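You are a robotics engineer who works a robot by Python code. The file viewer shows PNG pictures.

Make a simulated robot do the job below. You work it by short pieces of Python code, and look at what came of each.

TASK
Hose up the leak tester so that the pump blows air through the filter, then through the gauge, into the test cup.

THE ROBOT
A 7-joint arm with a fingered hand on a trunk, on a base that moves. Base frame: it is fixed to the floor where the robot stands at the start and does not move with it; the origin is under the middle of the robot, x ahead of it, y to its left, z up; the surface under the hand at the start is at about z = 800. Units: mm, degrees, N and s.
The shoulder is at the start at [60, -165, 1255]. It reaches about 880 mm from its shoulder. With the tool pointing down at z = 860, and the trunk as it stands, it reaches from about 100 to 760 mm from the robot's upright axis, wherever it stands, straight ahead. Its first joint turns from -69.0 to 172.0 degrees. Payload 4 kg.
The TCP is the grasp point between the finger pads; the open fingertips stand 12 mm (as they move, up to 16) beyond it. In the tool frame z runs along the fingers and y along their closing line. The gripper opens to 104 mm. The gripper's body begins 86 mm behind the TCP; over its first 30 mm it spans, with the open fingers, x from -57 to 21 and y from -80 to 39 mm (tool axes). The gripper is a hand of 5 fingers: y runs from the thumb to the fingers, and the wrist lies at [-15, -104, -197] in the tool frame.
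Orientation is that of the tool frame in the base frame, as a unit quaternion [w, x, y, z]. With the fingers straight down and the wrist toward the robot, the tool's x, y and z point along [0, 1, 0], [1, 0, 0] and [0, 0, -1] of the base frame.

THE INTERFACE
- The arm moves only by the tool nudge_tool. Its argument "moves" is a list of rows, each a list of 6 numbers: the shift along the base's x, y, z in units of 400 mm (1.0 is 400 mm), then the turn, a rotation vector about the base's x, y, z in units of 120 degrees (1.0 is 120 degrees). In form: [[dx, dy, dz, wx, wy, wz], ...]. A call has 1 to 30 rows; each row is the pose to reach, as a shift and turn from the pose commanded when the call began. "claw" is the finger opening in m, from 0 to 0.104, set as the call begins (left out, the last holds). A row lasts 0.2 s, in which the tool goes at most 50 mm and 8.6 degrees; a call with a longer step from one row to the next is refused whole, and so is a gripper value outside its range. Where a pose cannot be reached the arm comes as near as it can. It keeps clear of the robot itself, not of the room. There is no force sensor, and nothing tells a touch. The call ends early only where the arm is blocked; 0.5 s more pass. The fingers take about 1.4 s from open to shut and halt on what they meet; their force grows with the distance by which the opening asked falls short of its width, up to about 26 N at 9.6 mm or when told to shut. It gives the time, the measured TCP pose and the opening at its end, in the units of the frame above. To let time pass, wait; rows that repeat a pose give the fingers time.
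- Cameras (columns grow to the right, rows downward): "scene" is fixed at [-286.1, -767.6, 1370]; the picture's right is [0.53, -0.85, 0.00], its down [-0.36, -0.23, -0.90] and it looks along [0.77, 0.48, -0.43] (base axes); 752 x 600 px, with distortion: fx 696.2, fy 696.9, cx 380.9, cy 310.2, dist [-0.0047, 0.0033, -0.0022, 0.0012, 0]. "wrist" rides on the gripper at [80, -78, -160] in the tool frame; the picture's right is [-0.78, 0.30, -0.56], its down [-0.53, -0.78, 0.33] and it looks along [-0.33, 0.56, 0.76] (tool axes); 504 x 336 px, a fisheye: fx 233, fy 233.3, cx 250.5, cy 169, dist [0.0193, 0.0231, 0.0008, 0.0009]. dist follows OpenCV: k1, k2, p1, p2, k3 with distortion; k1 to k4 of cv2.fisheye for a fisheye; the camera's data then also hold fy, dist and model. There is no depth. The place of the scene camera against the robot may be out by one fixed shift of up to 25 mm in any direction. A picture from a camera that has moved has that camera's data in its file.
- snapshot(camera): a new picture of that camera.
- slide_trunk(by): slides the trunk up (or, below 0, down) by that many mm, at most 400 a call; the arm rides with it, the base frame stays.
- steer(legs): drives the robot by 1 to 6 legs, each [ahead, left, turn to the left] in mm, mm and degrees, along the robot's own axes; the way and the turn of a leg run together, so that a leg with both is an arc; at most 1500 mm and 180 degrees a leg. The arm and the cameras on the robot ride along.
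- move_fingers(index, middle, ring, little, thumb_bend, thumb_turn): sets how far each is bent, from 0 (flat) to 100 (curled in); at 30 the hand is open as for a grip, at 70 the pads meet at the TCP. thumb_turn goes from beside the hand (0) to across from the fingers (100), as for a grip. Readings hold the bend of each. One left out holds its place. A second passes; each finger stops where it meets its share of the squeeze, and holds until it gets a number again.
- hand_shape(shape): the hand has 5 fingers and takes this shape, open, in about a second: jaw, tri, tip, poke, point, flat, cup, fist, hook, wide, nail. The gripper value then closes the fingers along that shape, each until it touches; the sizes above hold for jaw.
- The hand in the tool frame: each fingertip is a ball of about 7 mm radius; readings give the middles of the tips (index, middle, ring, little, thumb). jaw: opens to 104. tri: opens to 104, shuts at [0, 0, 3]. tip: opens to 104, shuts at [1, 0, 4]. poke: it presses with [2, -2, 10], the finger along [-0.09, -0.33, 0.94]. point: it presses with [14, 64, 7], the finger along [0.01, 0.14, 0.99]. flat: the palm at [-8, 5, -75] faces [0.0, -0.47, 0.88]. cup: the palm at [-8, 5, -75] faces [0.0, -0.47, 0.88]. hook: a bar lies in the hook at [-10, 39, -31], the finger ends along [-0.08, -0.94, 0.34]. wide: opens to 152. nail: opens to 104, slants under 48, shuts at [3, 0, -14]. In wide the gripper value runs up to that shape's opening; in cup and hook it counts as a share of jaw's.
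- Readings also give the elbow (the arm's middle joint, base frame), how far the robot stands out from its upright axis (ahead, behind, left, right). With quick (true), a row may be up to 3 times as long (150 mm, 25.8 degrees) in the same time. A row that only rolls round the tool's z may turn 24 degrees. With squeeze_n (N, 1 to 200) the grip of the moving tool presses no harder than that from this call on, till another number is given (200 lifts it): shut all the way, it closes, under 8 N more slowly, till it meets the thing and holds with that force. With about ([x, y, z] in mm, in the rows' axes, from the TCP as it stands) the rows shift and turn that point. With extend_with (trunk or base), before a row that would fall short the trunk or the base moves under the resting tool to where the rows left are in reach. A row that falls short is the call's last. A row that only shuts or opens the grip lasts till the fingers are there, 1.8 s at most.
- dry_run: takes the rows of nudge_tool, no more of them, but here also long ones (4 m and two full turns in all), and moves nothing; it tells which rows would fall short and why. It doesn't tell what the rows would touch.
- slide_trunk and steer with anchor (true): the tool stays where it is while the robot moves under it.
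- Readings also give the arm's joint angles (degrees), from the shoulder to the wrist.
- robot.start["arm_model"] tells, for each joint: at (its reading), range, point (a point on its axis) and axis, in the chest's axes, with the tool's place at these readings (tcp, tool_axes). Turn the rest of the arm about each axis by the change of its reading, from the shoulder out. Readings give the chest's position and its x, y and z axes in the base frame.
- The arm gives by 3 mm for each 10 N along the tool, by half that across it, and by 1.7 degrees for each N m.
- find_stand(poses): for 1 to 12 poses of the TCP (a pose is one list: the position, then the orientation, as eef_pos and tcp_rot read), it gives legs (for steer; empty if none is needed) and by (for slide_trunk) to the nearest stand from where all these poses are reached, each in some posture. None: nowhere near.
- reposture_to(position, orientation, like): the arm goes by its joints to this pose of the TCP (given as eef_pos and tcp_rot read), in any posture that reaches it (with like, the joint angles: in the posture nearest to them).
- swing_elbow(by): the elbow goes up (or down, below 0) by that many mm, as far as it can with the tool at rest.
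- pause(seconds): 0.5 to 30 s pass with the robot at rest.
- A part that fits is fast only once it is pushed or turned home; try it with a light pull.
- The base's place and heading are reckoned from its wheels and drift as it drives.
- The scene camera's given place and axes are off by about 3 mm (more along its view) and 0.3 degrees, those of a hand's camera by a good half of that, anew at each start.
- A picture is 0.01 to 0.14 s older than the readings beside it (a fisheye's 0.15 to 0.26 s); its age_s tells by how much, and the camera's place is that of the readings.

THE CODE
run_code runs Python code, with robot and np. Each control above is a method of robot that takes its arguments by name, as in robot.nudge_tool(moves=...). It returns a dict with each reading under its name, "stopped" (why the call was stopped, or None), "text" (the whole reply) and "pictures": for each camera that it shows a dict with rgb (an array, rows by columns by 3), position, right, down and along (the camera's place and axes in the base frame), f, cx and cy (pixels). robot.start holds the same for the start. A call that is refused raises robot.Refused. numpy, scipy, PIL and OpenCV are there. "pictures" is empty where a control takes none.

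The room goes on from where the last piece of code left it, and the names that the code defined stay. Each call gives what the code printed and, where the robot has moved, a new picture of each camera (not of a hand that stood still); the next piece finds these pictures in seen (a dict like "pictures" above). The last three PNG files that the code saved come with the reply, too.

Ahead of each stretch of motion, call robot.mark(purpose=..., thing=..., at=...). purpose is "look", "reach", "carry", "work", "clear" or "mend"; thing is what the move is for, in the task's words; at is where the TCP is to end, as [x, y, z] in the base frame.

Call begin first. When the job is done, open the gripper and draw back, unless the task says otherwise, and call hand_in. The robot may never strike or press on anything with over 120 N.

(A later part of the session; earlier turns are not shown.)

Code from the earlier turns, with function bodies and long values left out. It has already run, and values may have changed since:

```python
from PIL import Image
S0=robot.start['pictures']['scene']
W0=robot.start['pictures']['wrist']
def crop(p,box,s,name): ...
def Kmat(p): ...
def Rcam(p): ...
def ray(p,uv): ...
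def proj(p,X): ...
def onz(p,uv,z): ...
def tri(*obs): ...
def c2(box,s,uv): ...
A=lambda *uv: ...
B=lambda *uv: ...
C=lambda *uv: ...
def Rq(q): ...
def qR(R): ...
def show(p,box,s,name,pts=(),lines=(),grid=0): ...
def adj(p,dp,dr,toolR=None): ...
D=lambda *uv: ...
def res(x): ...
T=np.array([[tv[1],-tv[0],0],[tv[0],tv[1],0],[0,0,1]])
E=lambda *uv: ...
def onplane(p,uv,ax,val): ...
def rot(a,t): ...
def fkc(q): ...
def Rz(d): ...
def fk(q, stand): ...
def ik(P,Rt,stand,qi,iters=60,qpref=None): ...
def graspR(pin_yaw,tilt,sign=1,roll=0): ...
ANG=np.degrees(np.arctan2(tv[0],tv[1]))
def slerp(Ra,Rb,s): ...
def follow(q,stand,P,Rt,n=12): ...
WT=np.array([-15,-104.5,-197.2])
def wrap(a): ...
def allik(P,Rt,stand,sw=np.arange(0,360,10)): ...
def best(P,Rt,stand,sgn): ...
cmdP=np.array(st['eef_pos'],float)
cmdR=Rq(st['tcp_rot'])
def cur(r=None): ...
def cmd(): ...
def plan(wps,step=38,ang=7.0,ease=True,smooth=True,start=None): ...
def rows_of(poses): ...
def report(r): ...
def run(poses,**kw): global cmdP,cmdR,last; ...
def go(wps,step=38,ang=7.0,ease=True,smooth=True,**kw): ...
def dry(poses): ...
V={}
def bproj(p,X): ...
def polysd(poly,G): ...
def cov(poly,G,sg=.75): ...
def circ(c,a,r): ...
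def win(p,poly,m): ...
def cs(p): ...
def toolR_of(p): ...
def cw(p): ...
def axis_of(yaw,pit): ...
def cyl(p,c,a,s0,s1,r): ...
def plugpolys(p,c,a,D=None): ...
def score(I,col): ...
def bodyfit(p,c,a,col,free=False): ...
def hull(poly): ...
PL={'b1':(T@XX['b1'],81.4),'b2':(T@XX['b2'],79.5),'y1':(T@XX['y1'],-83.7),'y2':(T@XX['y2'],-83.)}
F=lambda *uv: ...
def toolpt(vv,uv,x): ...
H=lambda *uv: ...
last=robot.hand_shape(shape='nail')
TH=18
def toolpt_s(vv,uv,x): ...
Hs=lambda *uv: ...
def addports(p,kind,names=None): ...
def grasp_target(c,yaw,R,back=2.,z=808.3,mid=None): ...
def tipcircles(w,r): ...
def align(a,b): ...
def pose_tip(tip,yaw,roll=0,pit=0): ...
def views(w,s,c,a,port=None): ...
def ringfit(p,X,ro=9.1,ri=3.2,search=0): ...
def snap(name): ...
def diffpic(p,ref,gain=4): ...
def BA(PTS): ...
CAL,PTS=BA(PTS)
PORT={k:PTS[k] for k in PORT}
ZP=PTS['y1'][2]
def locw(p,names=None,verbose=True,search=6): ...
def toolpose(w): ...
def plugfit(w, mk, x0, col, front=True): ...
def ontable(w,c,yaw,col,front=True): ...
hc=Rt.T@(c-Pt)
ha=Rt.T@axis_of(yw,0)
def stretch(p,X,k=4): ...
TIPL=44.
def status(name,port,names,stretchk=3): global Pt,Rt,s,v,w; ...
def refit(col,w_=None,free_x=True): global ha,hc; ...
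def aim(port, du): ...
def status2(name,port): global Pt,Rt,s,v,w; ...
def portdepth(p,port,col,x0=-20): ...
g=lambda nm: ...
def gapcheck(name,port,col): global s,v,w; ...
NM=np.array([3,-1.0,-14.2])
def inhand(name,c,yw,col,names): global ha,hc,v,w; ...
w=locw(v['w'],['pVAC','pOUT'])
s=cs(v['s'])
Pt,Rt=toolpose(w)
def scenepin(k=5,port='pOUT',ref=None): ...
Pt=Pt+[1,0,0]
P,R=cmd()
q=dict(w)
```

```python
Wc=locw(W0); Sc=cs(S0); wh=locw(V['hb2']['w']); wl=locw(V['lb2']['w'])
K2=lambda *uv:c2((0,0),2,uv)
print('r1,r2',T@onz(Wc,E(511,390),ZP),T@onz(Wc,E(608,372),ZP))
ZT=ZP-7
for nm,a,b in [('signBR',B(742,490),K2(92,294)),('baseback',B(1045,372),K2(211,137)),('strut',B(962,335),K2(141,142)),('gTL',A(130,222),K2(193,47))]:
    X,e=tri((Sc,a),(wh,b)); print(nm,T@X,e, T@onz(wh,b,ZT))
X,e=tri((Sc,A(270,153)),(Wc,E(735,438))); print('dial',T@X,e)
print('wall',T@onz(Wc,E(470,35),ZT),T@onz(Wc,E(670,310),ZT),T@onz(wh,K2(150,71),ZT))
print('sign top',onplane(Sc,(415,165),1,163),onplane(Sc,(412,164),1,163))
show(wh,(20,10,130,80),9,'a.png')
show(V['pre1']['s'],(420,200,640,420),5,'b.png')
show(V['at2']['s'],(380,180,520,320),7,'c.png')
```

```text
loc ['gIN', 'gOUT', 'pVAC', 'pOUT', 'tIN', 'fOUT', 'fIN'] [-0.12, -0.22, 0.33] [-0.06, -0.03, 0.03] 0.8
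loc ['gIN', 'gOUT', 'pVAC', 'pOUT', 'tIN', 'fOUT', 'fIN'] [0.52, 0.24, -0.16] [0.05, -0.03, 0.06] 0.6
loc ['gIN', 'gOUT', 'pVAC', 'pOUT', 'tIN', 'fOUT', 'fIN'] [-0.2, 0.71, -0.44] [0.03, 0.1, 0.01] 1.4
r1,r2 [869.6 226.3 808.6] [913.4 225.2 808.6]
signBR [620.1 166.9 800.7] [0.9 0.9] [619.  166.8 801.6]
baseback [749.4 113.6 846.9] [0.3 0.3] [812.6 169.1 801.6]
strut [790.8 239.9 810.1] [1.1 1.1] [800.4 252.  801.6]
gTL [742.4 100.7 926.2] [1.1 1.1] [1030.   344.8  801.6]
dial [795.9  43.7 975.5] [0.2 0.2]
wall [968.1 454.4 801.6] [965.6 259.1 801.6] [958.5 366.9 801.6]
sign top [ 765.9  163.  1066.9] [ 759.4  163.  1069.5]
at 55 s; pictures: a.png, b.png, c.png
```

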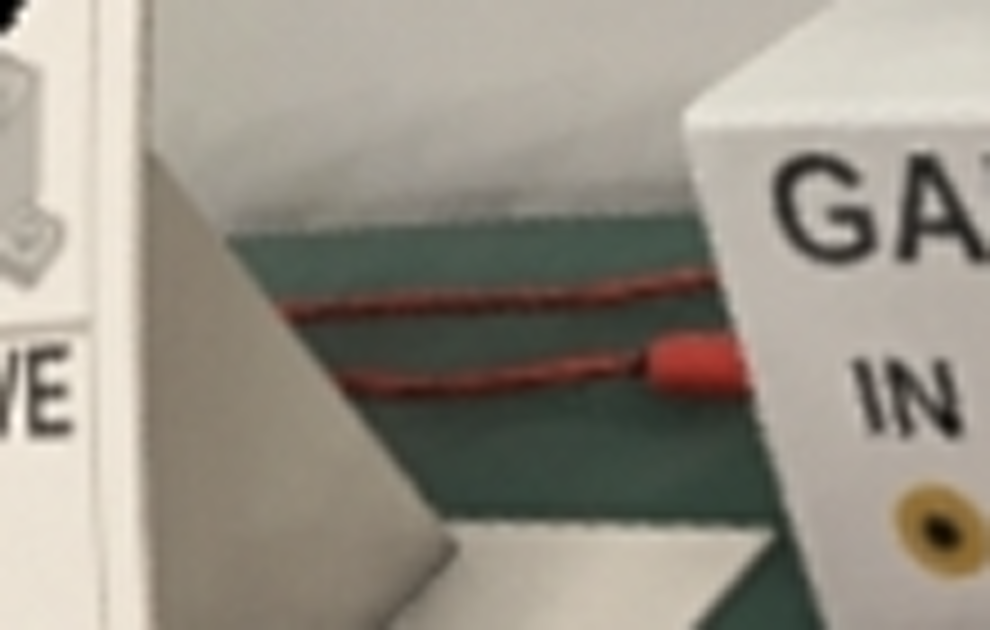

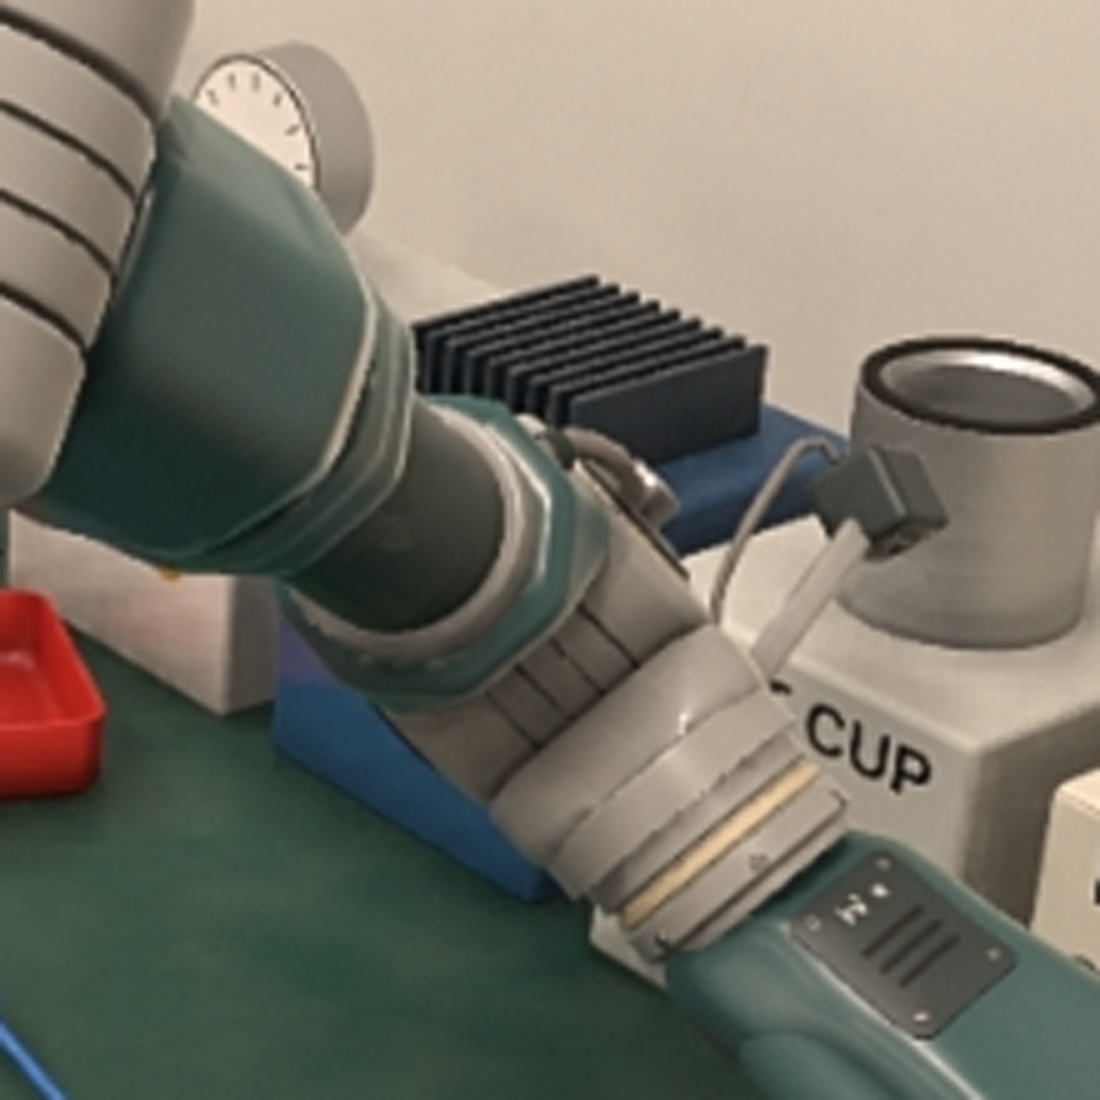

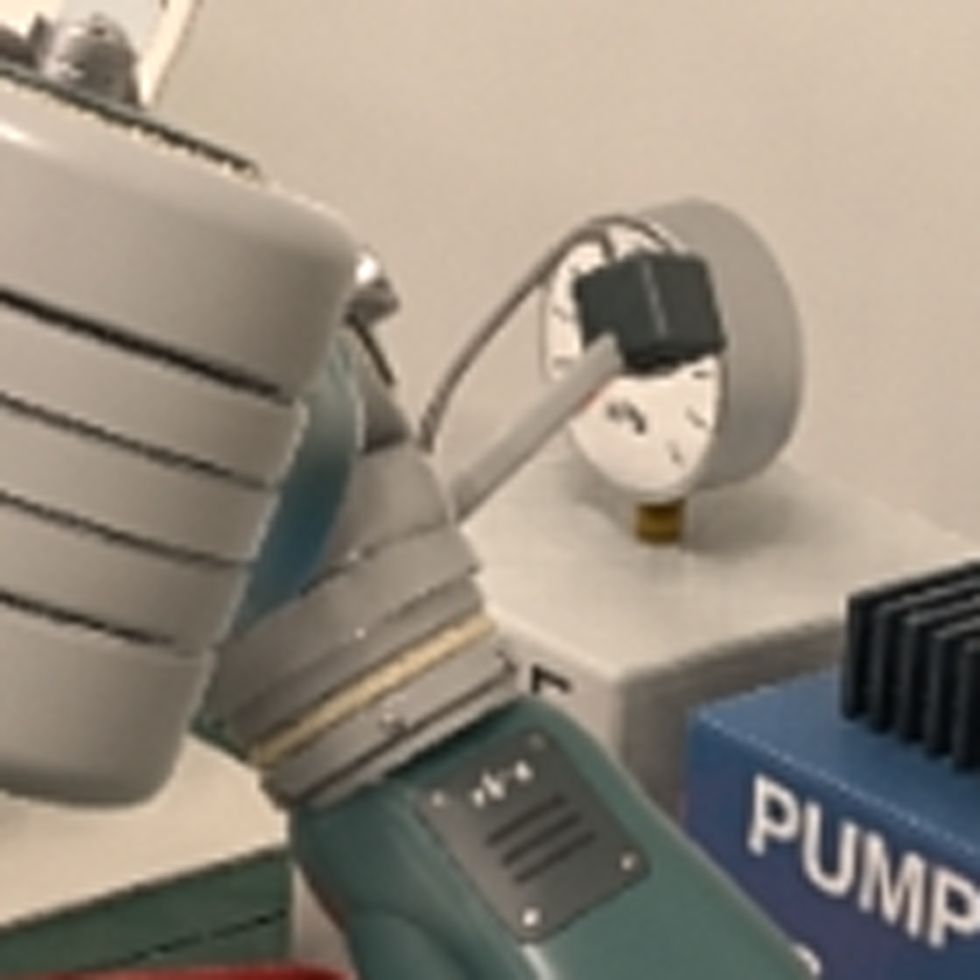

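```python
def sdbox(X,lo,hi):
    lo=np.array(lo,float);hi=np.array(hi,float); d=np.maximum(lo-X,X-hi); return np.linalg.norm(np.maximum(d,0),axis=1)+np.minimum(d.max(1),0)
def sdcyl(X,c,ax,r,h):
    d=X-np.array(c,float); a=np.abs(d[:,ax])-h; rr=np.linalg.norm(np.delete(d,ax,1),axis=1)-r
    return np.hypot(np.maximum(a,0),np.maximum(rr,0))+np.minimum(np.maximum(a,rr),0)
sb=np.array([620,0,801.]); sd_=np.array([766-620,0,1068-801.]); SL=np.linalg.norm(sd_); sd_/=SL; sn=np.array([sd_[2],0,-sd_[0]])
def env(X):
    Xs=np.c_[(X-sb)@sd_,X[:,1],(X-sb)@sn]
    back=(X[:,0]-798)*.965+(X[:,2]-801)*.26
    D={'gauge':sdbox(X,(744,-19,800),(876,105,924)),'dial':sdcyl(X,(810,43.7,975.5),0,36,16),'pump':sdbox(X,(744,-166,800),(876,-43,924)),'fins':sdbox(X,(765,-142,920),(855,-66,958)),
       'cupbox':sdbox(X,(744,-314,800),(876,-191,924)),'cup':sdcyl(X,(810,-252,955),2,37,35),'filtbox':sdbox(X,(744,-462,800),(876,-339,924)),'bowl':sdcyl(X,(810,-401,962),2,34,45),
       'sign':sdbox(Xs,(0,164,-3),(SL,610,6)),'strut':np.maximum(np.maximum(back,-Xs[:,2]),np.maximum(246-X[:,1],X[:,2]-1000)),'wall':960-X[:,0],
       'tray':sdbox(X@rot(np.array([0,0,1.]),np.radians(-21))-np.array([643,36,0])@rot(np.array([0,0,1.]),np.radians(-21)),(-72,-52,800),(72,52,830)),
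       'spare':sdbox(X,(505,185,800),(575,300,870)),'head':sdbox(X,(490,370,800),(580,620,880))}
    return D
HS=np.array([[0,-44,-20,11],[0,-52,-50,13],[2,-45,-80,20],[3,38,-22,10],[6,46,-42,10],[8,32,-72,12],[-12,30,-75,13],[-30,27,-75,13],[-47,22,-72,12],[-47,14,-44,10],[-10,22,-30,10],[-27,20,-35,10],
  [0,5,-95,22],[-35,5,-95,22],[-2,-25,-115,25],[-30,-25,-115,25],[-15,-52,-128,38],[-15,-71,-153,39],[84,-86,-171,19],[55,-76,-160,8],[35,-68,-150,8]],float)
HN=['tIP','tprox','thenar','iDIP','iPIP','k1','k2','k3','k4','lPIP','mPIP','rPIP','palm1','palm2','palm3','palm4','cuff1','cuff2','cam','br1','br2','wrist','fa1','fa2','fa3','fa4','fa5','elbow','ua1','ua2']
def spheres(q,stand):
    p,R,J,_=fk(q,stand); X=[p+HS[:,:3]@R.T]; El=J[3]; Wr=J[5]; Sh=J[1]; Fa=J[4]
    X.append([Wr]+[Wr+(Fa-Wr)*t/218 for t in (45,90,135,180,230)]+[El,(El+Sh)/2,El*.75+Sh*.25]); 
    return np.vstack(X),np.r_[HS[:,3],50,42,36,42,46,50,72,50,55]
def clear(q,stand,n=1):
    X,rr=spheres(q,stand); D=env(X); o=[(d[i]-rr[i],k,HN[i]) for k,d in D.items() for i in [np.argmin(d-rr)]]; o.sort()
    return o[0] if n==1 else [(round(a),b,c_) for a,b,c_ in o[:n]]
def redR(rho,phi,psi): # natural hand, tool x along +v; lean phi toward -v, roll rho toward the wall
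    return Rz(psi)@graspR(90,phi,1,rho)
print(redR(10,12,0)@WT)
R1=np.array([869.6,226.3,ZP]); res_=[]
for stand in [(173,79,ANG,1255),(173,79,ANG,1340),(210,96,ANG,1255),(210,96,ANG,1340),(190,20,45,1300),(200,0,60,1300)]:
    bestc=[]
    for rho in (6,10,14):
      for phi in (6,12,18):
        for psi in (-10,0,10):
            Rr=redR(rho,phi,psi); Pr=R1+[0,-29,0]-Rr@NM
            for m,sw,q in allik(Pr,Rr,stand,np.arange(-30,121,15)):
                if m>8: c_=clear(q,stand); bestc.append((round(c_[0],1),c_[1:],rho,phi,psi,sw,round(m),q.round()))
    bestc.sort(key=lambda z:-z[0]); print(stand)
    for b in bestc[:4]+[z for z in bestc if z[2]==10][:3]: print('   ',*b)
```

```text
[-70.  -55.7 205. ]
(173, 79, np.float64(24.53850263439951), 1255)
    15.6 ('sign', 'fa1') 14 6 10 75 42 [  72.   28. -105.   51.   77.  -42.   51.]
    15.6 ('sign', 'fa1') 14 6 10 75 42 [  72.   28. -105.   51. -103.   42. -129.]
    12.9 ('sign', 'fa1') 14 6 10 60 25 [  79.   26. -122.   51.   89.  -35.   53.]
    12.9 ('sign', 'fa1') 14 6 10 60 25 [  79.   26. -122.   51.  -91.   35. -127.]
    11.8 ('dial', 'fa1') 10 6 10 75 42 [  72.   30. -105.   56.   68.  -39.   59.]
    11.8 ('dial', 'fa1') 10 6 10 75 42 [  72.   30. -105.   56. -112.   39. -121.]
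    10.6 ('sign', 'fa1') 10 6 10 60 25 [  79.   27. -122.   56.   78.  -33.   63.]
(173, 79, np.float64(24.53850263439951), 1340)
    12.0 ('gauge', 'cuff1') 14 12 0 75 31 [  62.   20. -103.   33.   81.  -32.   54.]
    11.9 ('gauge', 'cuff1') 14 12 0 75 31 [  62.   20. -103.   33.  -99.   32. -126.]
    11.9 ('dial', 'fa1') 14 12 0 90 31 [ 58.  20. -87.  33.  69. -36.  52.]
    11.9 ('gauge', 'cuff1') 14 12 0 90 31 [  58.   20.  -87.   33. -111.   36. -128.]
    10.4 ('sign', 'wrist') 10 12 0 75 37 [  62.   22. -104.   39.   69.  -29.   66.]
    10.4 ('sign', 'wrist') 10 12 0 75 37 [  62.   22. -104.   39. -111.   29. -114.]
    10.4 ('sign', 'wrist') 10 12 0 90 37 [ 57.  23. -87.  39.  58. -34.  62.]
(210, 96, np.float64(24.53850263439951), 1255)
    17.5 ('sign', 'fa1') 14 6 10 60 24 [  81.   32. -123.   66.   76.  -35.   67.]
    17.4 ('sign', 'fa1') 14 6 10 60 24 [  81.   32. -123.   66. -104.   35. -113.]
    13.7 ('dial', 'fa1') 14 6 10 75 41 [  73.   35. -106.   66.   67.  -43.   63.]
    13.7 ('dial', 'fa1') 14 6 10 75 41 [  73.   35. -106.   66. -113.   43. -117.]
    12.7 ('sign', 'wrist') 10 6 10 60 23 [  82.   33. -124.   69.   66.  -34.   77.]
    12.7 ('sign', 'wrist') 10 6 10 60 23 [  82.   33. -124.   69. -114.   34. -103.]
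    9.2 ('dial', 'fa1') 10 6 10 75 41 [  72.   37. -106.   69. -121.   41. -110.]
(210, 96, np.float64(24.53850263439951), 1340)
    15.5 ('sign', 'fa1') 14 6 10 90 47 [ 56.  28. -87.  49.  59. -41.  52.]
    15.5 ('sign', 'fa1') 14 6 10 90 43 [  56.   28.  -87.   49. -121.   41. -128.]
    14.3 ('sign', 'fa1') 14 6 10 75 43 [  63.   27. -104.   49.   69.  -35.   56.]
    14.3 ('sign', 'fa1') 14 6 10 75 43 [  63.   27. -104.   49. -111.   35. -124.]
    12.1 ('sign', 'fa1') 10 6 10 75 43 [  62.   29. -104.   53.   58.  -33.   66.]
    12.1 ('dial', 'fa1') 10 6 10 90 51 [ 55.  30. -87.  53.  51. -39.  59.]
    12.1 ('dial', 'fa1') 10 6 10 90 35 [  55.   30.  -87.   53. -129.   39. -121.]
(190, 20, 45, 1300)
    17.1 ('sign', 'fa1') 14 6 10 60 31 [  71.   46. -116.   59.   74.  -33.   71.]
    17.0 ('sign', 'fa1') 14 6 10 60 31 [  71.   46. -116.   59. -106.   33. -109.]
    16.3 ('dial', 'fa1') 14 6 10 75 48 [  61.   48.  -95.   59. -116.   40. -114.]
    16.2 ('dial', 'fa1') 14 6 10 75 52 [ 61.  48. -95.  59.  64. -40.  66.]
    12.7 ('sign', 'wrist') 10 6 10 60 31 [  71.   47. -116.   63.   62.  -32.   81.]
    12.7 ('sign', 'wrist') 10 6 10 60 31 [  71.   47. -116.   63. -118.   32.  -99.]
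    11.5 ('dial', 'fa1') 10 6 10 75 52 [ 60.  49. -95.  63.  55. -39.  74.]
(200, 0, 60, 1300)
    19.3 ('sign', 'fa1') 14 6 10 60 41 [  63.   65. -106.   69.   65.  -33.   79.]
    19.2 ('sign', 'fa1') 14 6 10 60 41 [  63.   65. -106.   69. -115.   33. -101.]
    15.9 ('dial', 'fa1') 14 6 10 75 67 [ 43.  65. -76.  69.  58. -41.  72.]
    15.9 ('dial', 'fa1') 14 6 10 75 42 [  43.   65.  -76.   69. -122.   41. -108.]
    12.6 ('sign', 'wrist') 10 6 10 60 42 [  62.   66. -105.   72.   54.  -33.   89.]
    12.6 ('sign', 'wrist') 10 6 10 60 38 [  62.   66. -105.   72. -126.   33.  -91.]
    11.1 ('dial', 'fa1') 10 6 10 75 33 [  41.   66.  -74.   72. -131.   40. -100.]
at 55 s; pictures: none, as the robot has not moved
```

```python
def pickpose(c,yaw,up=0):
    R=graspR(yaw,TH); return grasp_target(c,yaw,R,back=5,z=807.5)+[0,0,up],R
seq=[('y2',*pickpose(PTS['y2'],-83.5)),('gIN',*pose_tip(PORT['gIN']+[33,0,0],0,18)),('y1',*pickpose(PTS['y1'],-84)),('fOUT',*pose_tip(PORT['fOUT']+[33,0,0],0,0)),
     ('r',*pickpose((490,90,ZP),-80)),('gOUT',*pose_tip(PORT['gOUT']+[33,0,0],0,20)),('r',*pickpose((420,90,ZP),-80)),('tIN',*pose_tip(PORT['tIN']+[33,0,0],0,0))]
for stand in [(190,87,ANG,1255),(190,87,ANG,1330),(170,40,40,1290)]:
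    print(stand)
    so=[z for z in allik(seq[0][1],seq[0][2],stand) if z[2][5]>0]; q=max(so,key=lambda z:z[0])[2]
    for nm,P_,R_ in seq:
        so=[z for z in allik(P_,R_,stand) if z[2][5]>0 and z[1]<130]; b=max(so,key=lambda z:z[0]) if so else None
        q,wr=follow(q,stand,P_,R_); print('  ',nm,q.round(),round(wr,1),fk(q,stand)[2][3].round(),clear(q,stand,2),'| best',b and (round(b[0]),b[1],b[2].round()))
```

```text
(190, 87, np.float64(24.53850263439951), 1255)
   y2 [  67.   39. -113.  105.  -81.   78.   88.] 0.0 [ 622. -109. 1139.] [(24, 'spare', 'palm4'), (44, 'tray', 'tprox')] | best (34, np.int64(80), array([  67.,   39., -113.,  105.,  -81.,   78.,   88.]))
   gIN [  86.   45. -123.  104. -117.   77.   15.] 0.0 [ 633. -140. 1227.] [(5, 'tray', 'iDIP'), (10, 'gauge', 'tIP')] | best (29, np.int64(80), array([  72.,   50., -105.,  104., -124.,   86.,    9.]))
   y1 [  63.   39. -112.  111.  -86.   76.   96.] 0.0 [ 615. -113. 1125.] [(33, 'spare', 'cuff1'), (83, 'tray', 'tprox')] | best (33, np.int64(90), array([  57.,   40., -105.,  111.,  -89.,   81.,   96.]))
   fOUT [  86.   94. -131.   94. -140.   61.  -26.] 0.0 [ 446. -346. 1244.] [(10, 'filtbox', 'iDIP'), (13, 'cupbox', 'tIP')] | best (28, np.int64(40), array([ -32.,   98.,  -23.,   94., -136.,   54.,  -16.]))
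   r [  67.   35. -112.  102.  -81.   80.   86.] 0.0 [ 624.  -89. 1135.] [(9, 'spare', 'palm4'), (44, 'tray', 'tprox')] | best (34, np.int64(80), array([  68.,   35., -113.,  102.,  -80.,   80.,   86.]))
   gOUT [  86.   56. -125.  109. -122.   73.   11.] 0.0 [ 607. -199. 1233.] [(8, 'gauge', 'tIP'), (13, 'tray', 'rPIP')] | best (32, np.int64(80), array([  67.,   61., -100.,  109., -128.,   83.,    4.]))
   r [  62.   34. -111.  111.  -87.   78.   98.] 0.0 [ 614.  -85. 1111.] [(29, 'spare', 'cuff1'), (109, 'tray', 'tprox')] | best (33, np.int64(90), array([  60.,   34., -109.,  111.,  -88.,   80.,   98.]))
   tIN [  89.   83. -135.  104. -139.   74.  -12.] 0.0 [ 502. -315. 1242.] [(8, 'cupbox', 'tIP'), (33, 'pump', 'tprox')] | best (24, np.int64(60), array([  76.,   84., -119.,  104., -140.,   76.,  -13.]))
(190, 87, np.float64(24.53850263439951), 1330)
   y2 [  58.   34. -113.   93.  -85.   74.   82.] 0.0 [ 605.  -90. 1170.] [(24, 'spare', 'palm4'), (44, 'tray', 'tprox')] | best (34, np.int64(80), array([  58.,   34., -113.,   93.,  -85.,   74.,   82.]))
   gIN [  78.   40. -126.   95. -121.   69.   17.] 0.0 [ 635. -111. 1263.] [(5, 'tray', 'iDIP'), (10, 'gauge', 'tIP')] | best (34, np.int64(80), array([  63.,   45., -104.,   95., -130.,   80.,    9.]))
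   y1 [  55.   34. -112.   99.  -89.   72.   89.] 0.0 [ 597.  -97. 1158.] [(33, 'spare', 'cuff1'), (83, 'tray', 'tprox')] | best (38, np.int64(90), array([  50.,   36., -106.,   99.,  -93.,   77.,   89.]))
   fOUT [  75.   80. -138.   83. -140.   49.  -10.] 0.0 [ 510. -308. 1299.] [(10, 'filtbox', 'iDIP'), (13, 'cupbox', 'tIP')] | best (23, np.int64(40), array([  64.,   82., -123.,   83., -141.,   51.,  -13.]))
   r [  58.   31. -111.   90.  -86.   78.   80.] 0.0 [ 605.  -73. 1164.] [(9, 'spare', 'palm4'), (44, 'tray', 'tprox')] | best (33, np.int64(80), array([  60.,   30., -114.,   90.,  -84.,   76.,   80.]))
   gOUT [  77.   50. -127.   99. -126.   65.   14.] 0.0 [ 617. -169. 1270.] [(8, 'gauge', 'tIP'), (13, 'tray', 'rPIP')] | best (34, np.int64(70), array([  68.,   54., -113.,   99., -130.,   71.,    9.]))
   r [  53.   30. -110.   99.  -92.   75.   91.] 0.0 [ 591.  -76. 1142.] [(29, 'spare', 'cuff1'), (109, 'tray', 'tprox')] | best (36, np.int64(90), array([  53.,   30., -111.,   99.,  -92.,   76.,   91.]))
   tIN [  78.   71. -137.   94. -138.   64.   -1.] 0.0 [ 548. -274. 1292.] [(8, 'cupbox', 'tIP'), (33, 'pump', 'tprox')] | best (23, np.int64(50), array([  66.,   74., -121.,   94., -141.,   67.,   -5.]))
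(170, 40, 40, 1290)
   y2 [  56.   48. -104.  100.  -82.   75.   87.] 0.0 [ 625.  -99. 1154.] [(24, 'spare', 'palm4'), (44, 'tray', 'tprox')] | best (40, np.int64(80), array([  57.,   48., -104.,  100.,  -82.,   75.,   87.]))
   gIN [  75.   58. -115.  101. -120.   76.   16.] 0.0 [ 640. -137. 1231.] [(5, 'tray', 'iDIP'), (10, 'gauge', 'tIP')] | best (34, np.int64(70), array([  74.,   58., -113.,  101., -121.,   77.,   16.]))
   y1 [  53.   47. -103.  106.  -86.   72.   94.] 0.0 [ 619. -101. 1142.] [(33, 'spare', 'cuff1'), (83, 'tray', 'tprox')] | best (38, np.int64(80), array([  57.,   47., -109.,  106.,  -84.,   70.,   94.]))
   fOUT [  59.   98. -120.   92. -138.   52.   -9.] 0.0 [ 513. -323. 1299.] [(10, 'filtbox', 'iDIP'), (13, 'cupbox', 'tIP')] | best (28, np.int64(20), array([ -20.,   99.,  -53.,   92., -136.,   44.,    2.]))
   r [  57.   45. -103.   97.  -82.   78.   85.] 0.0 [ 626.  -80. 1149.] [(9, 'spare', 'palm4'), (44, 'tray', 'tprox')] | best (38, np.int64(80), array([  59.,   44., -105.,   97.,  -81.,   77.,   85.]))
   gOUT [  73.   68. -115.  105. -125.   72.   13.] 0.0 [ 620. -195. 1242.] [(8, 'gauge', 'tIP'), (13, 'tray', 'rPIP')] | best (37, np.int64(70), array([  66.,   69., -106.,  105., -127.,   74.,   11.]))
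   r [  53.   42. -103.  105.  -88.   75.   96.] 0.0 [ 616.  -75. 1128.] [(29, 'spare', 'cuff1'), (109, 'tray', 'tprox')] | best (38, np.int64(90), array([  51.,   43., -100.,  105.,  -89.,   77.,   96.]))
   tIN [  66.   90. -120.  102. -138.   69.   -2.] 0.0 [ 544. -299. 1277.] [(8, 'cupbox', 'tIP'), (33, 'pump', 'tprox')] | best (16, np.int64(70), array([ -49.,   73.,   10.,  102., -148.,   80.,  -17.]))
at 55 s; pictures: none, as the robot has not moved
```

```python
ST0=(3,0,ANG,1255); ST1=(193,87,ANG,1255)
Py,Ry=pickpose(PTS['y2'],-83.5,110); 
so=[z for z in allik(Py,Ry,ST1) if z[2][5]>0]; qP=max(so,key=lambda z:z[0])[2]; print(qP)
Pr_,Rr_=np.array([560,-150,980.]),graspR(20,TH)
qa,wr=follow(np.array(last['joint angles']),ST0,Pr_,Rr_); print(qa,wr)
for t in np.linspace(0,1,11):
    q=qa+(qP-qa)*t; print(round(t,1),fk(q,ST0)[0].round(),clear(q,ST0,2),spheres(q,ST0)[0][:,2].min().round())
robot.mark(purpose="clear",thing="blue hose plug",at=list(T.T@Pr_))
P,R=cmd()
r=run([(P+[-4,0,0],R),(P+[-7,0,0],R),(P+[-7.5,0,0],R),(P+[-8,0,0],R)],claw=0.026,squeeze_n=5)
P,R=cmd()
r=go([(P+[-8,0,22],R),((660,-140,915),graspR(5,TH)),(Pr_,Rr_)],step=36)
v=snap('out2'); s=cs(v['s']); w=locw(v['w'],['pVAC','tIN'])
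print('depths',portdepth(s,'pOUT','b',-14),portdepth(s,'fIN','b',-14))
show(s,(470,310,550,375),11,'a.png',lines=[hull(plugpolys(s,PORT['pOUT']+[-14.5,0,0],np.array([1.,0,0]))[0])])
m=bproj(w,PORT['pOUT']).round().astype(int); show(w,(m[0]-40,max(m[1]-30,0),m[0]+50,m[1]+45),11,'b.png',lines=[hull(plugpolys(w,PORT['pOUT']+[-14.5,0,0],np.array([1.,0,0]))[0])])
```

```text
[  80.3   43.5 -111.6  119.3  -71.4   83.    95.1]
[  59.3   75.   -73.8  124.    41.1 -103.8  147.2] 0.013587276044066671
0.0 [ 560. -150.  980.] [(181, 'cupbox', 'iDIP'), (182, 'pump', 'iDIP')] 999.0
0.1 [599. -62. 986.] [(140, 'pump', 'iDIP'), (144, 'fins', 'iDIP')] 1000.0
0.2 [ 608.   32. 1008.] [(140, 'gauge', 'iDIP'), (147, 'pump', 'iDIP')] 1011.0
0.3 [ 580.  118. 1033.] [(132, 'sign', 'iDIP'), (135, 'strut', 'iDIP')] 1032.0
0.4 [ 519.  185. 1051.] [(169, 'strut', 'lPIP'), (169, 'sign', 'lPIP')] 1047.0
0.5 [ 438.  222. 1052.] [(183, 'spare', 'tIP'), (226, 'sign', 'lPIP')] 1042.0
0.6 [ 353.  223. 1033.] [(198, 'spare', 'lPIP'), (238, 'head', 'lPIP')] 1022.0
0.7 [285. 190. 998.] [(221, 'spare', 'cuff1'), (260, 'head', 'lPIP')] 992.0
0.8 [249. 130. 956.] [(225, 'spare', 'cuff1'), (262, 'tray', 'wrist')] 958.0
0.9 [251.  57. 920.] [(226, 'spare', 'wrist'), (263, 'tray', 'wrist')] 932.0
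1.0 [291. -13. 903.] [(220, 'spare', 'wrist'), (231, 'tray', 'tIP')] 922.0
t 56.4 stopped None P [ 728.7 -136.9  836.4] err [-1.4  0.7  1. ] rot err [-0.1  0.4  0.1] gap 27.4
  q [58.9, 41.9, -75.9, 61.2, 36.5, -91.5, 147.4] elbow [ 422.4 -223.3 1126.6] tips [2.6, 20.6, -14.4] [1.0, -21.8, -14.9] base [3.3, -0.9, 0.1] 1255.1
t 58.6 stopped None P [ 559.6 -148.8  981.3] err [-0.4  1.2  1.3] rot err [-0.3  0.3 -0.1] gap 25.9
  q [60.4, 73.6, -73.9, 124.6, 41.4, -106.5, 147.7] elbow [ 349.8 -376.5 1200.8] tips [1.7, 19.5, -13.4] [2.4, -20.5, -14.4] base [3.2, -0.7, 0.1] 1253.3
loc ['pVAC', 'tIN'] [-0.29, 0.25, 0.1] [0.01, 0.05, 0.03] 0.4
depths [27.7  0.2  0.5] [29.4  0.  -0. ]
at 59 s; pictures: scene, wrist, a.png, b.png
```

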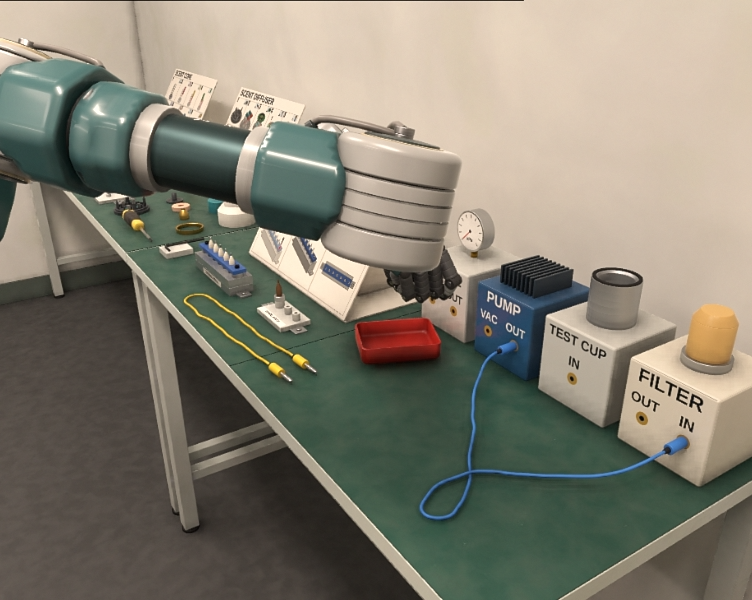

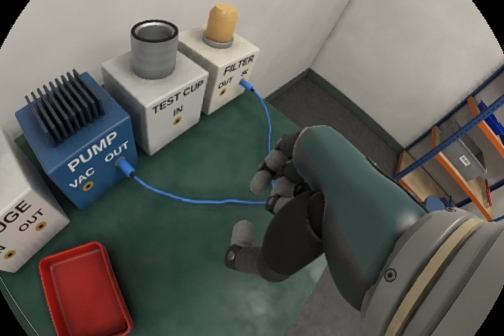

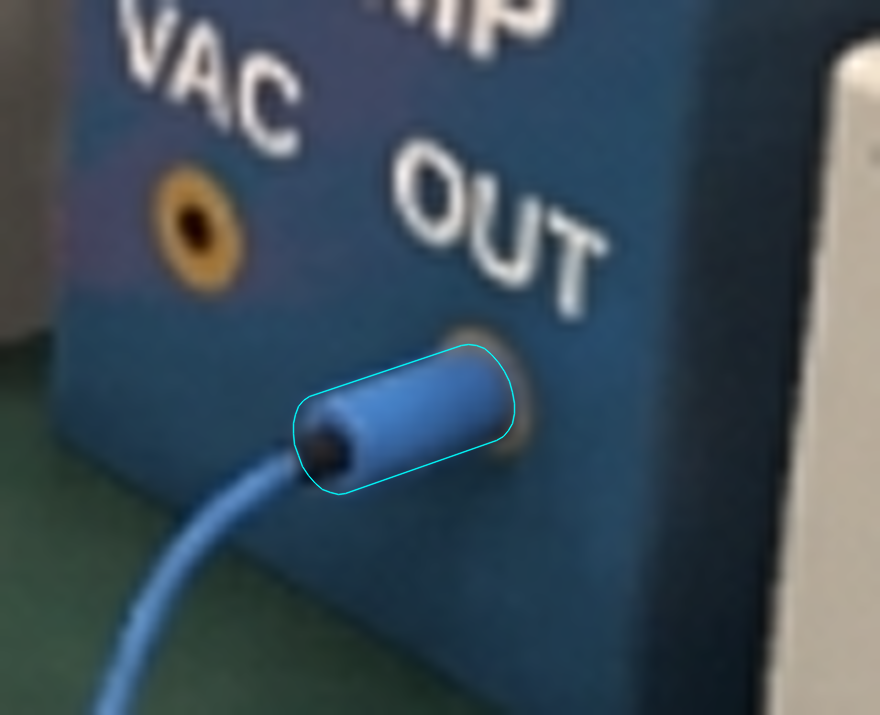

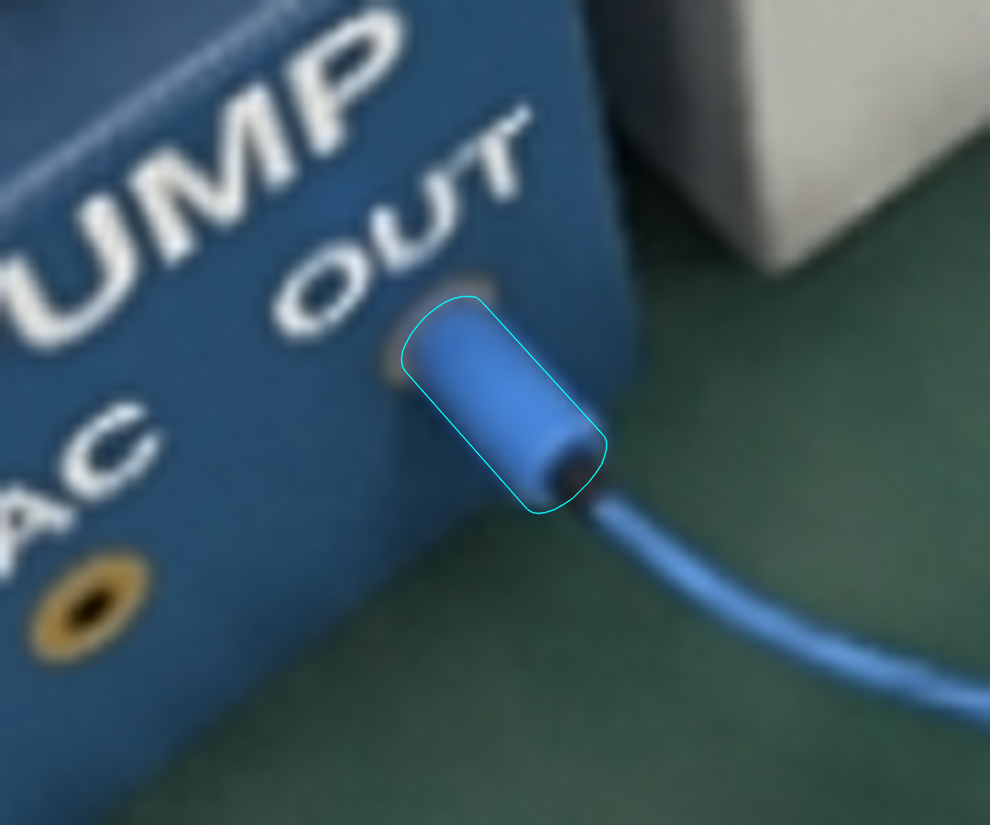

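```python
robot.mark(purpose="reach",thing="yellow hose plug",at=list(T.T@pickpose(PTS['y2'],-83.5)[0]))
def repost(P,R,like):
    global last,cmdP,cmdR
    last=robot.reposture_to(position=list(map(float,T.T@P)),orientation=list(map(float,qR(T.T@R))),like=list(map(float,like)))
    cmdP=T.T@P; cmdR=T.T@R; report(last)
Pq=Py-np.array([190,87,0])
try: repost(Pq,Ry,qP); print(last['text'])
except robot.Refused as ex: print('refused',ex)
```

```text
t 63.9 stopped None P [288.7  -9.7 903.3] err [-1.   0.8  0.2] rot err [0.1 0.1 0.2] gap 25.9
  q [82.7, 41.6, -113.8, 119.2, -70.0, 80.8, 95.5] elbow [ 449.2 -207.4 1211.6] tips [1.7, 19.5, -13.4] [2.4, -20.5, -14.4] base [3.2, -0.7, 0.1] 1255.3
t: 63.9
eef_pos: [258.6, -128.7, 903.3]
tcp_rot: [-0.126, -0.582, 0.798, -0.091]
finger_gap: 25.9
shape: nail
bend: [71.0, 93.0, 95.0, 96.0, 50.0, 100.0]
fingertips: [[1.7, 19.5, -13.4], [-9.9, -3.7, -46.9], [-25.5, -6.6, -55.1], [-36.1, -7.6, -61.4], [2.4, -20.5, -14.4]]
joint angles: [82.7, 41.6, -113.8, 119.2, -70.0, 80.8, 95.5]
elbow: [322.5, -375.2, 1211.6]
trunk travel left (down, up): [-750.0, 160.0]
robot x, y, heading: [3.2, -0.7, 0.1]
stands out: [441.0, 240.0, 240.0, 454.0]
chest position: [3.2, -3.0, 1255.3]
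chest axes: [[1.0, 0.0, -0.0022], [0.0, 1.0, 0.0024], [0.0022, -0.0024, 1.0]]
at 64 s; pictures: scene, wrist
```

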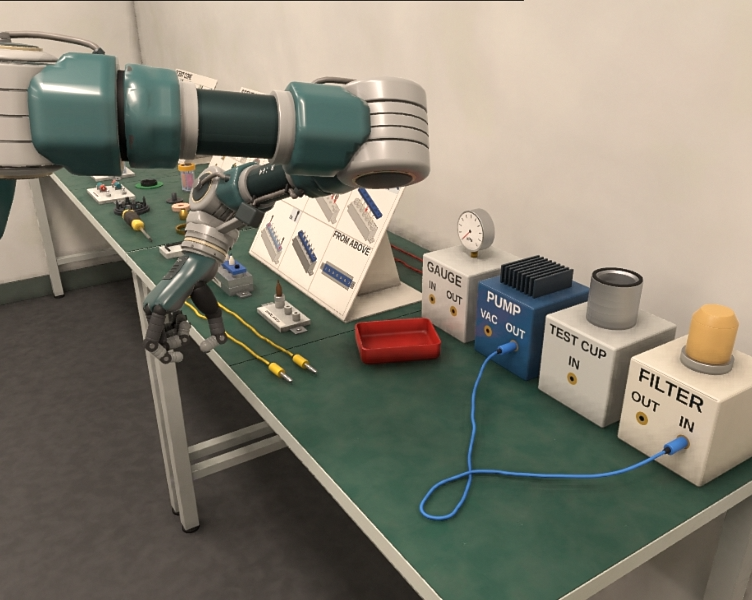

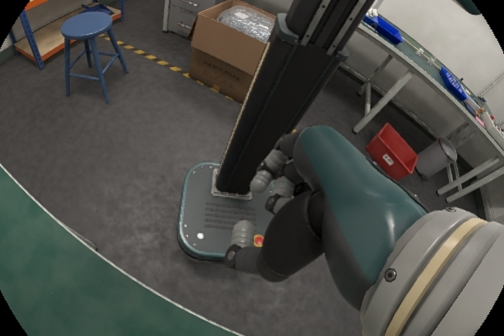

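```python
b0=np.array(last['robot x, y, heading']); e0_=np.array(last['eef_pos'])
last=robot.steer(legs=[[209,0,0]]); print(last['text'])
b1_=np.array(last['robot x, y, heading']); dR=Rz(b1_[2]-b0[2])
cmdP=dR@(cmdP-np.r_[b0[:2],0])+np.r_[b1_[:2],0]; cmdR=dR@cmdR; report(last)
v=snap('hy'); w=cw(v['w']); s=cs(v['s'])
show(w,(0,0,504,336),2,'a.png',lines=[hull(z) for k in('y1','y2') for z in plugpolys(w,PTS[k],axis_of(PL[k][1],0))]+[hull(bproj(w,circ(PORT[k],[1,0,0],9))) for k in PORT if 0<bproj(w,PORT[k])[0]<504])
show(s,(200,260,400,420),5,'b.png',lines=tipcircles(s,last))
```

```text
t: 66.2
eef_pos: [468.7, -130.0, 903.0]
tcp_rot: [-0.126, -0.581, 0.799, -0.091]
finger_gap: 25.9
shape: nail
bend: [71.0, 93.0, 95.0, 96.0, 50.0, 100.0]
fingertips: [[1.7, 19.5, -13.4], [-9.9, -3.7, -46.9], [-25.5, -6.6, -55.1], [-36.1, -7.6, -61.4], [2.4, -20.5, -14.4]]
joint angles: [82.6, 41.6, -113.8, 119.2, -69.9, 80.8, 95.4]
elbow: [533.6, -378.9, 1210.9]
trunk travel left (down, up): [-750.0, 160.0]
robot x, y, heading: [208.1, -1.9, -0.2]
stands out: [442.0, 240.0, 240.0, 454.0]
chest position: [210.8, -5.2, 1255.1]
chest axes: [[1.0, -0.0017, -0.0025], [0.0017, 1.0, 0.0024], [0.0024, -0.0024, 1.0]]
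t 66.2 stopped None P [480.4  76.4 903. ] err [ 3.8  4.4 -0.1] rot err [0.1 0.1 0.4] gap 25.9
  q [82.6, 41.6, -113.8, 119.2, -69.9, 80.8, 95.4] elbow [ 642.8 -123.1 1210.9] tips [1.7, 19.5, -13.4] [2.4, -20.5, -14.4] base [208.1, -1.9, -0.2] 1255.1
at 66 s; pictures: scene, wrist, a.png, b.png
```

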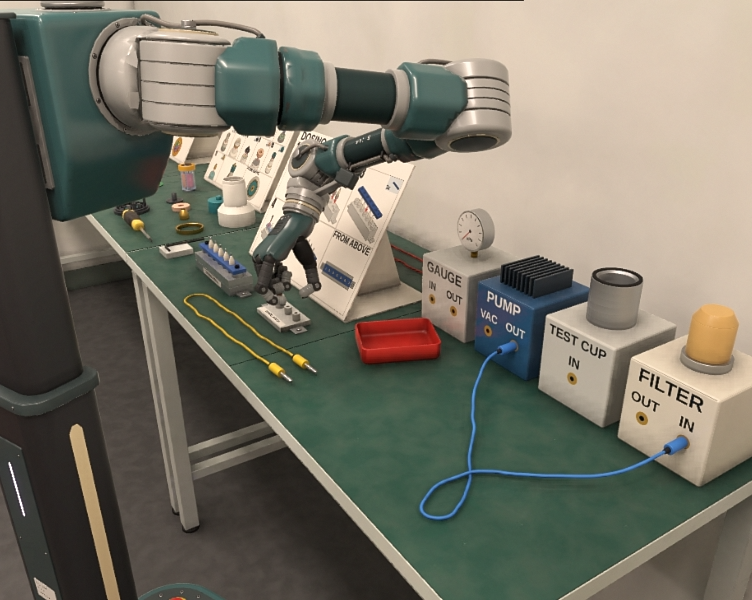

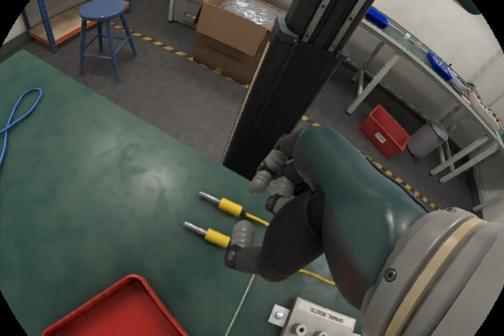

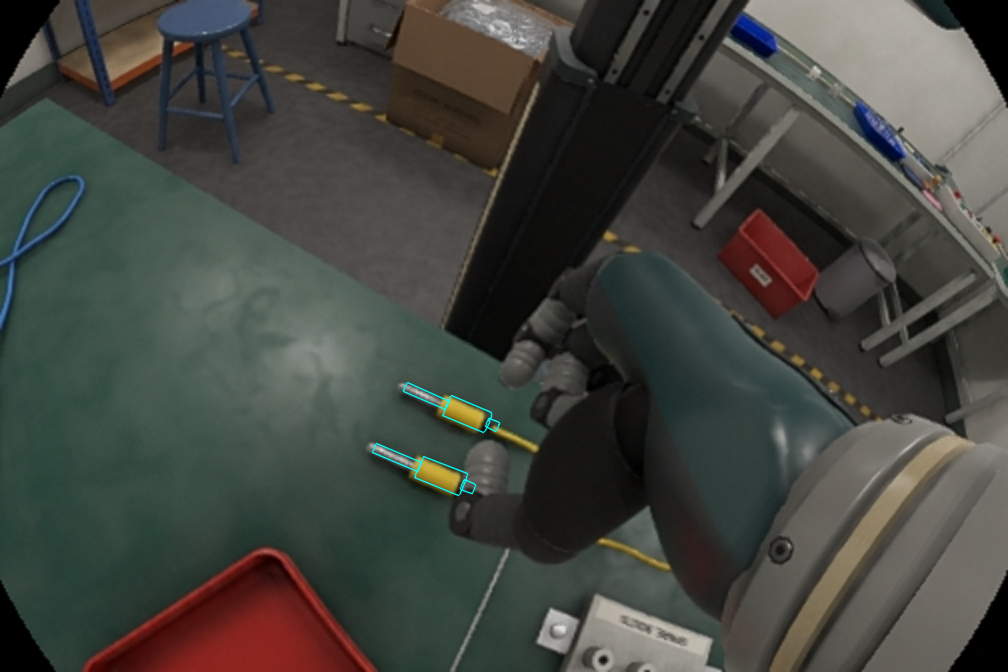

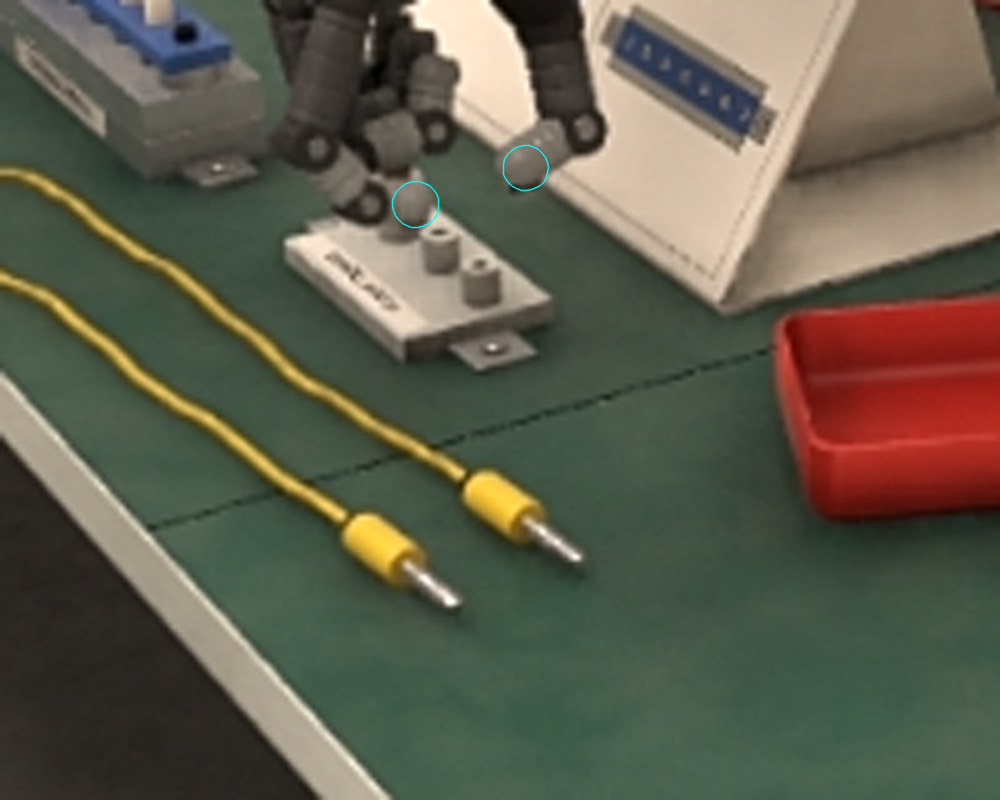

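```python
Pt,Rt=toolpose(w); Pm,Rm=cur()
cmdP=T.T@((Pt+Pm)/2-np.array([-1,.8,.2])); cmdR=T.T@rot(np.array([0,0,1.]),np.radians(-.1))@slerp(Rt,Rm,.5)
for k in ('y1','y2'):
    c,yw=ontable(w,PTS[k],PL[k][1],'y',front=False); print(k,c,yw,c-PTS[k])
Pg,Rg=pickpose(c,yw,18)
r=go([(Pg,Rg)],step=30)
v=snap('hy2'); w=cw(v['w']); s=cs(v['s']); Pt,Rt=toolpose(w)
for k in ('y1','y2'):
    c,yw=ontable(w,PTS[k]+[0,-1,0],PL[k][1],'y',front=(k=='y2')); print(k,c,yw,c-PTS[k])
print(Pt-cmd()[0])
show(w,(180,140,290,260),8,'a.png',lines=[hull(z) for z in plugpolys(w,c,axis_of(yw,0))])
show(s,(250,320,340,395),11,'b.png',lines=tipcircles(s,last))
```

```text
y1 [438.8  65.9 808.6] -83.75429771206575 [ 1.9 -3.7  0. ]
y2 [482.9  70.2 808.6] -83.61498165408074 [ 1.8 -3.   0. ]
t 68.0 stopped None P [482.1  72.9 811.9] err [ 0.6 -0.7  0.8] rot err [0.1 0.1 0.2] gap 25.9
  q [72.8, 37.7, -117.4, 108.5, -77.5, 75.2, 89.7] elbow [ 633.1 -106.  1163.6] tips [1.7, 19.5, -13.4] [2.4, -20.5, -14.4] base [208.4, -1.9, -0.2] 1255.1
y1 [438.   53.8 808.6] -85.44074317600611 [  1.1 -15.8   0. ]
y2 [481.4  69.  808.6] -84.08769181059131 [ 0.3 -4.1  0. ]
[-0.1 -0.7  0.8]
at 68 s; pictures: scene, wrist, a.png, b.png
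```

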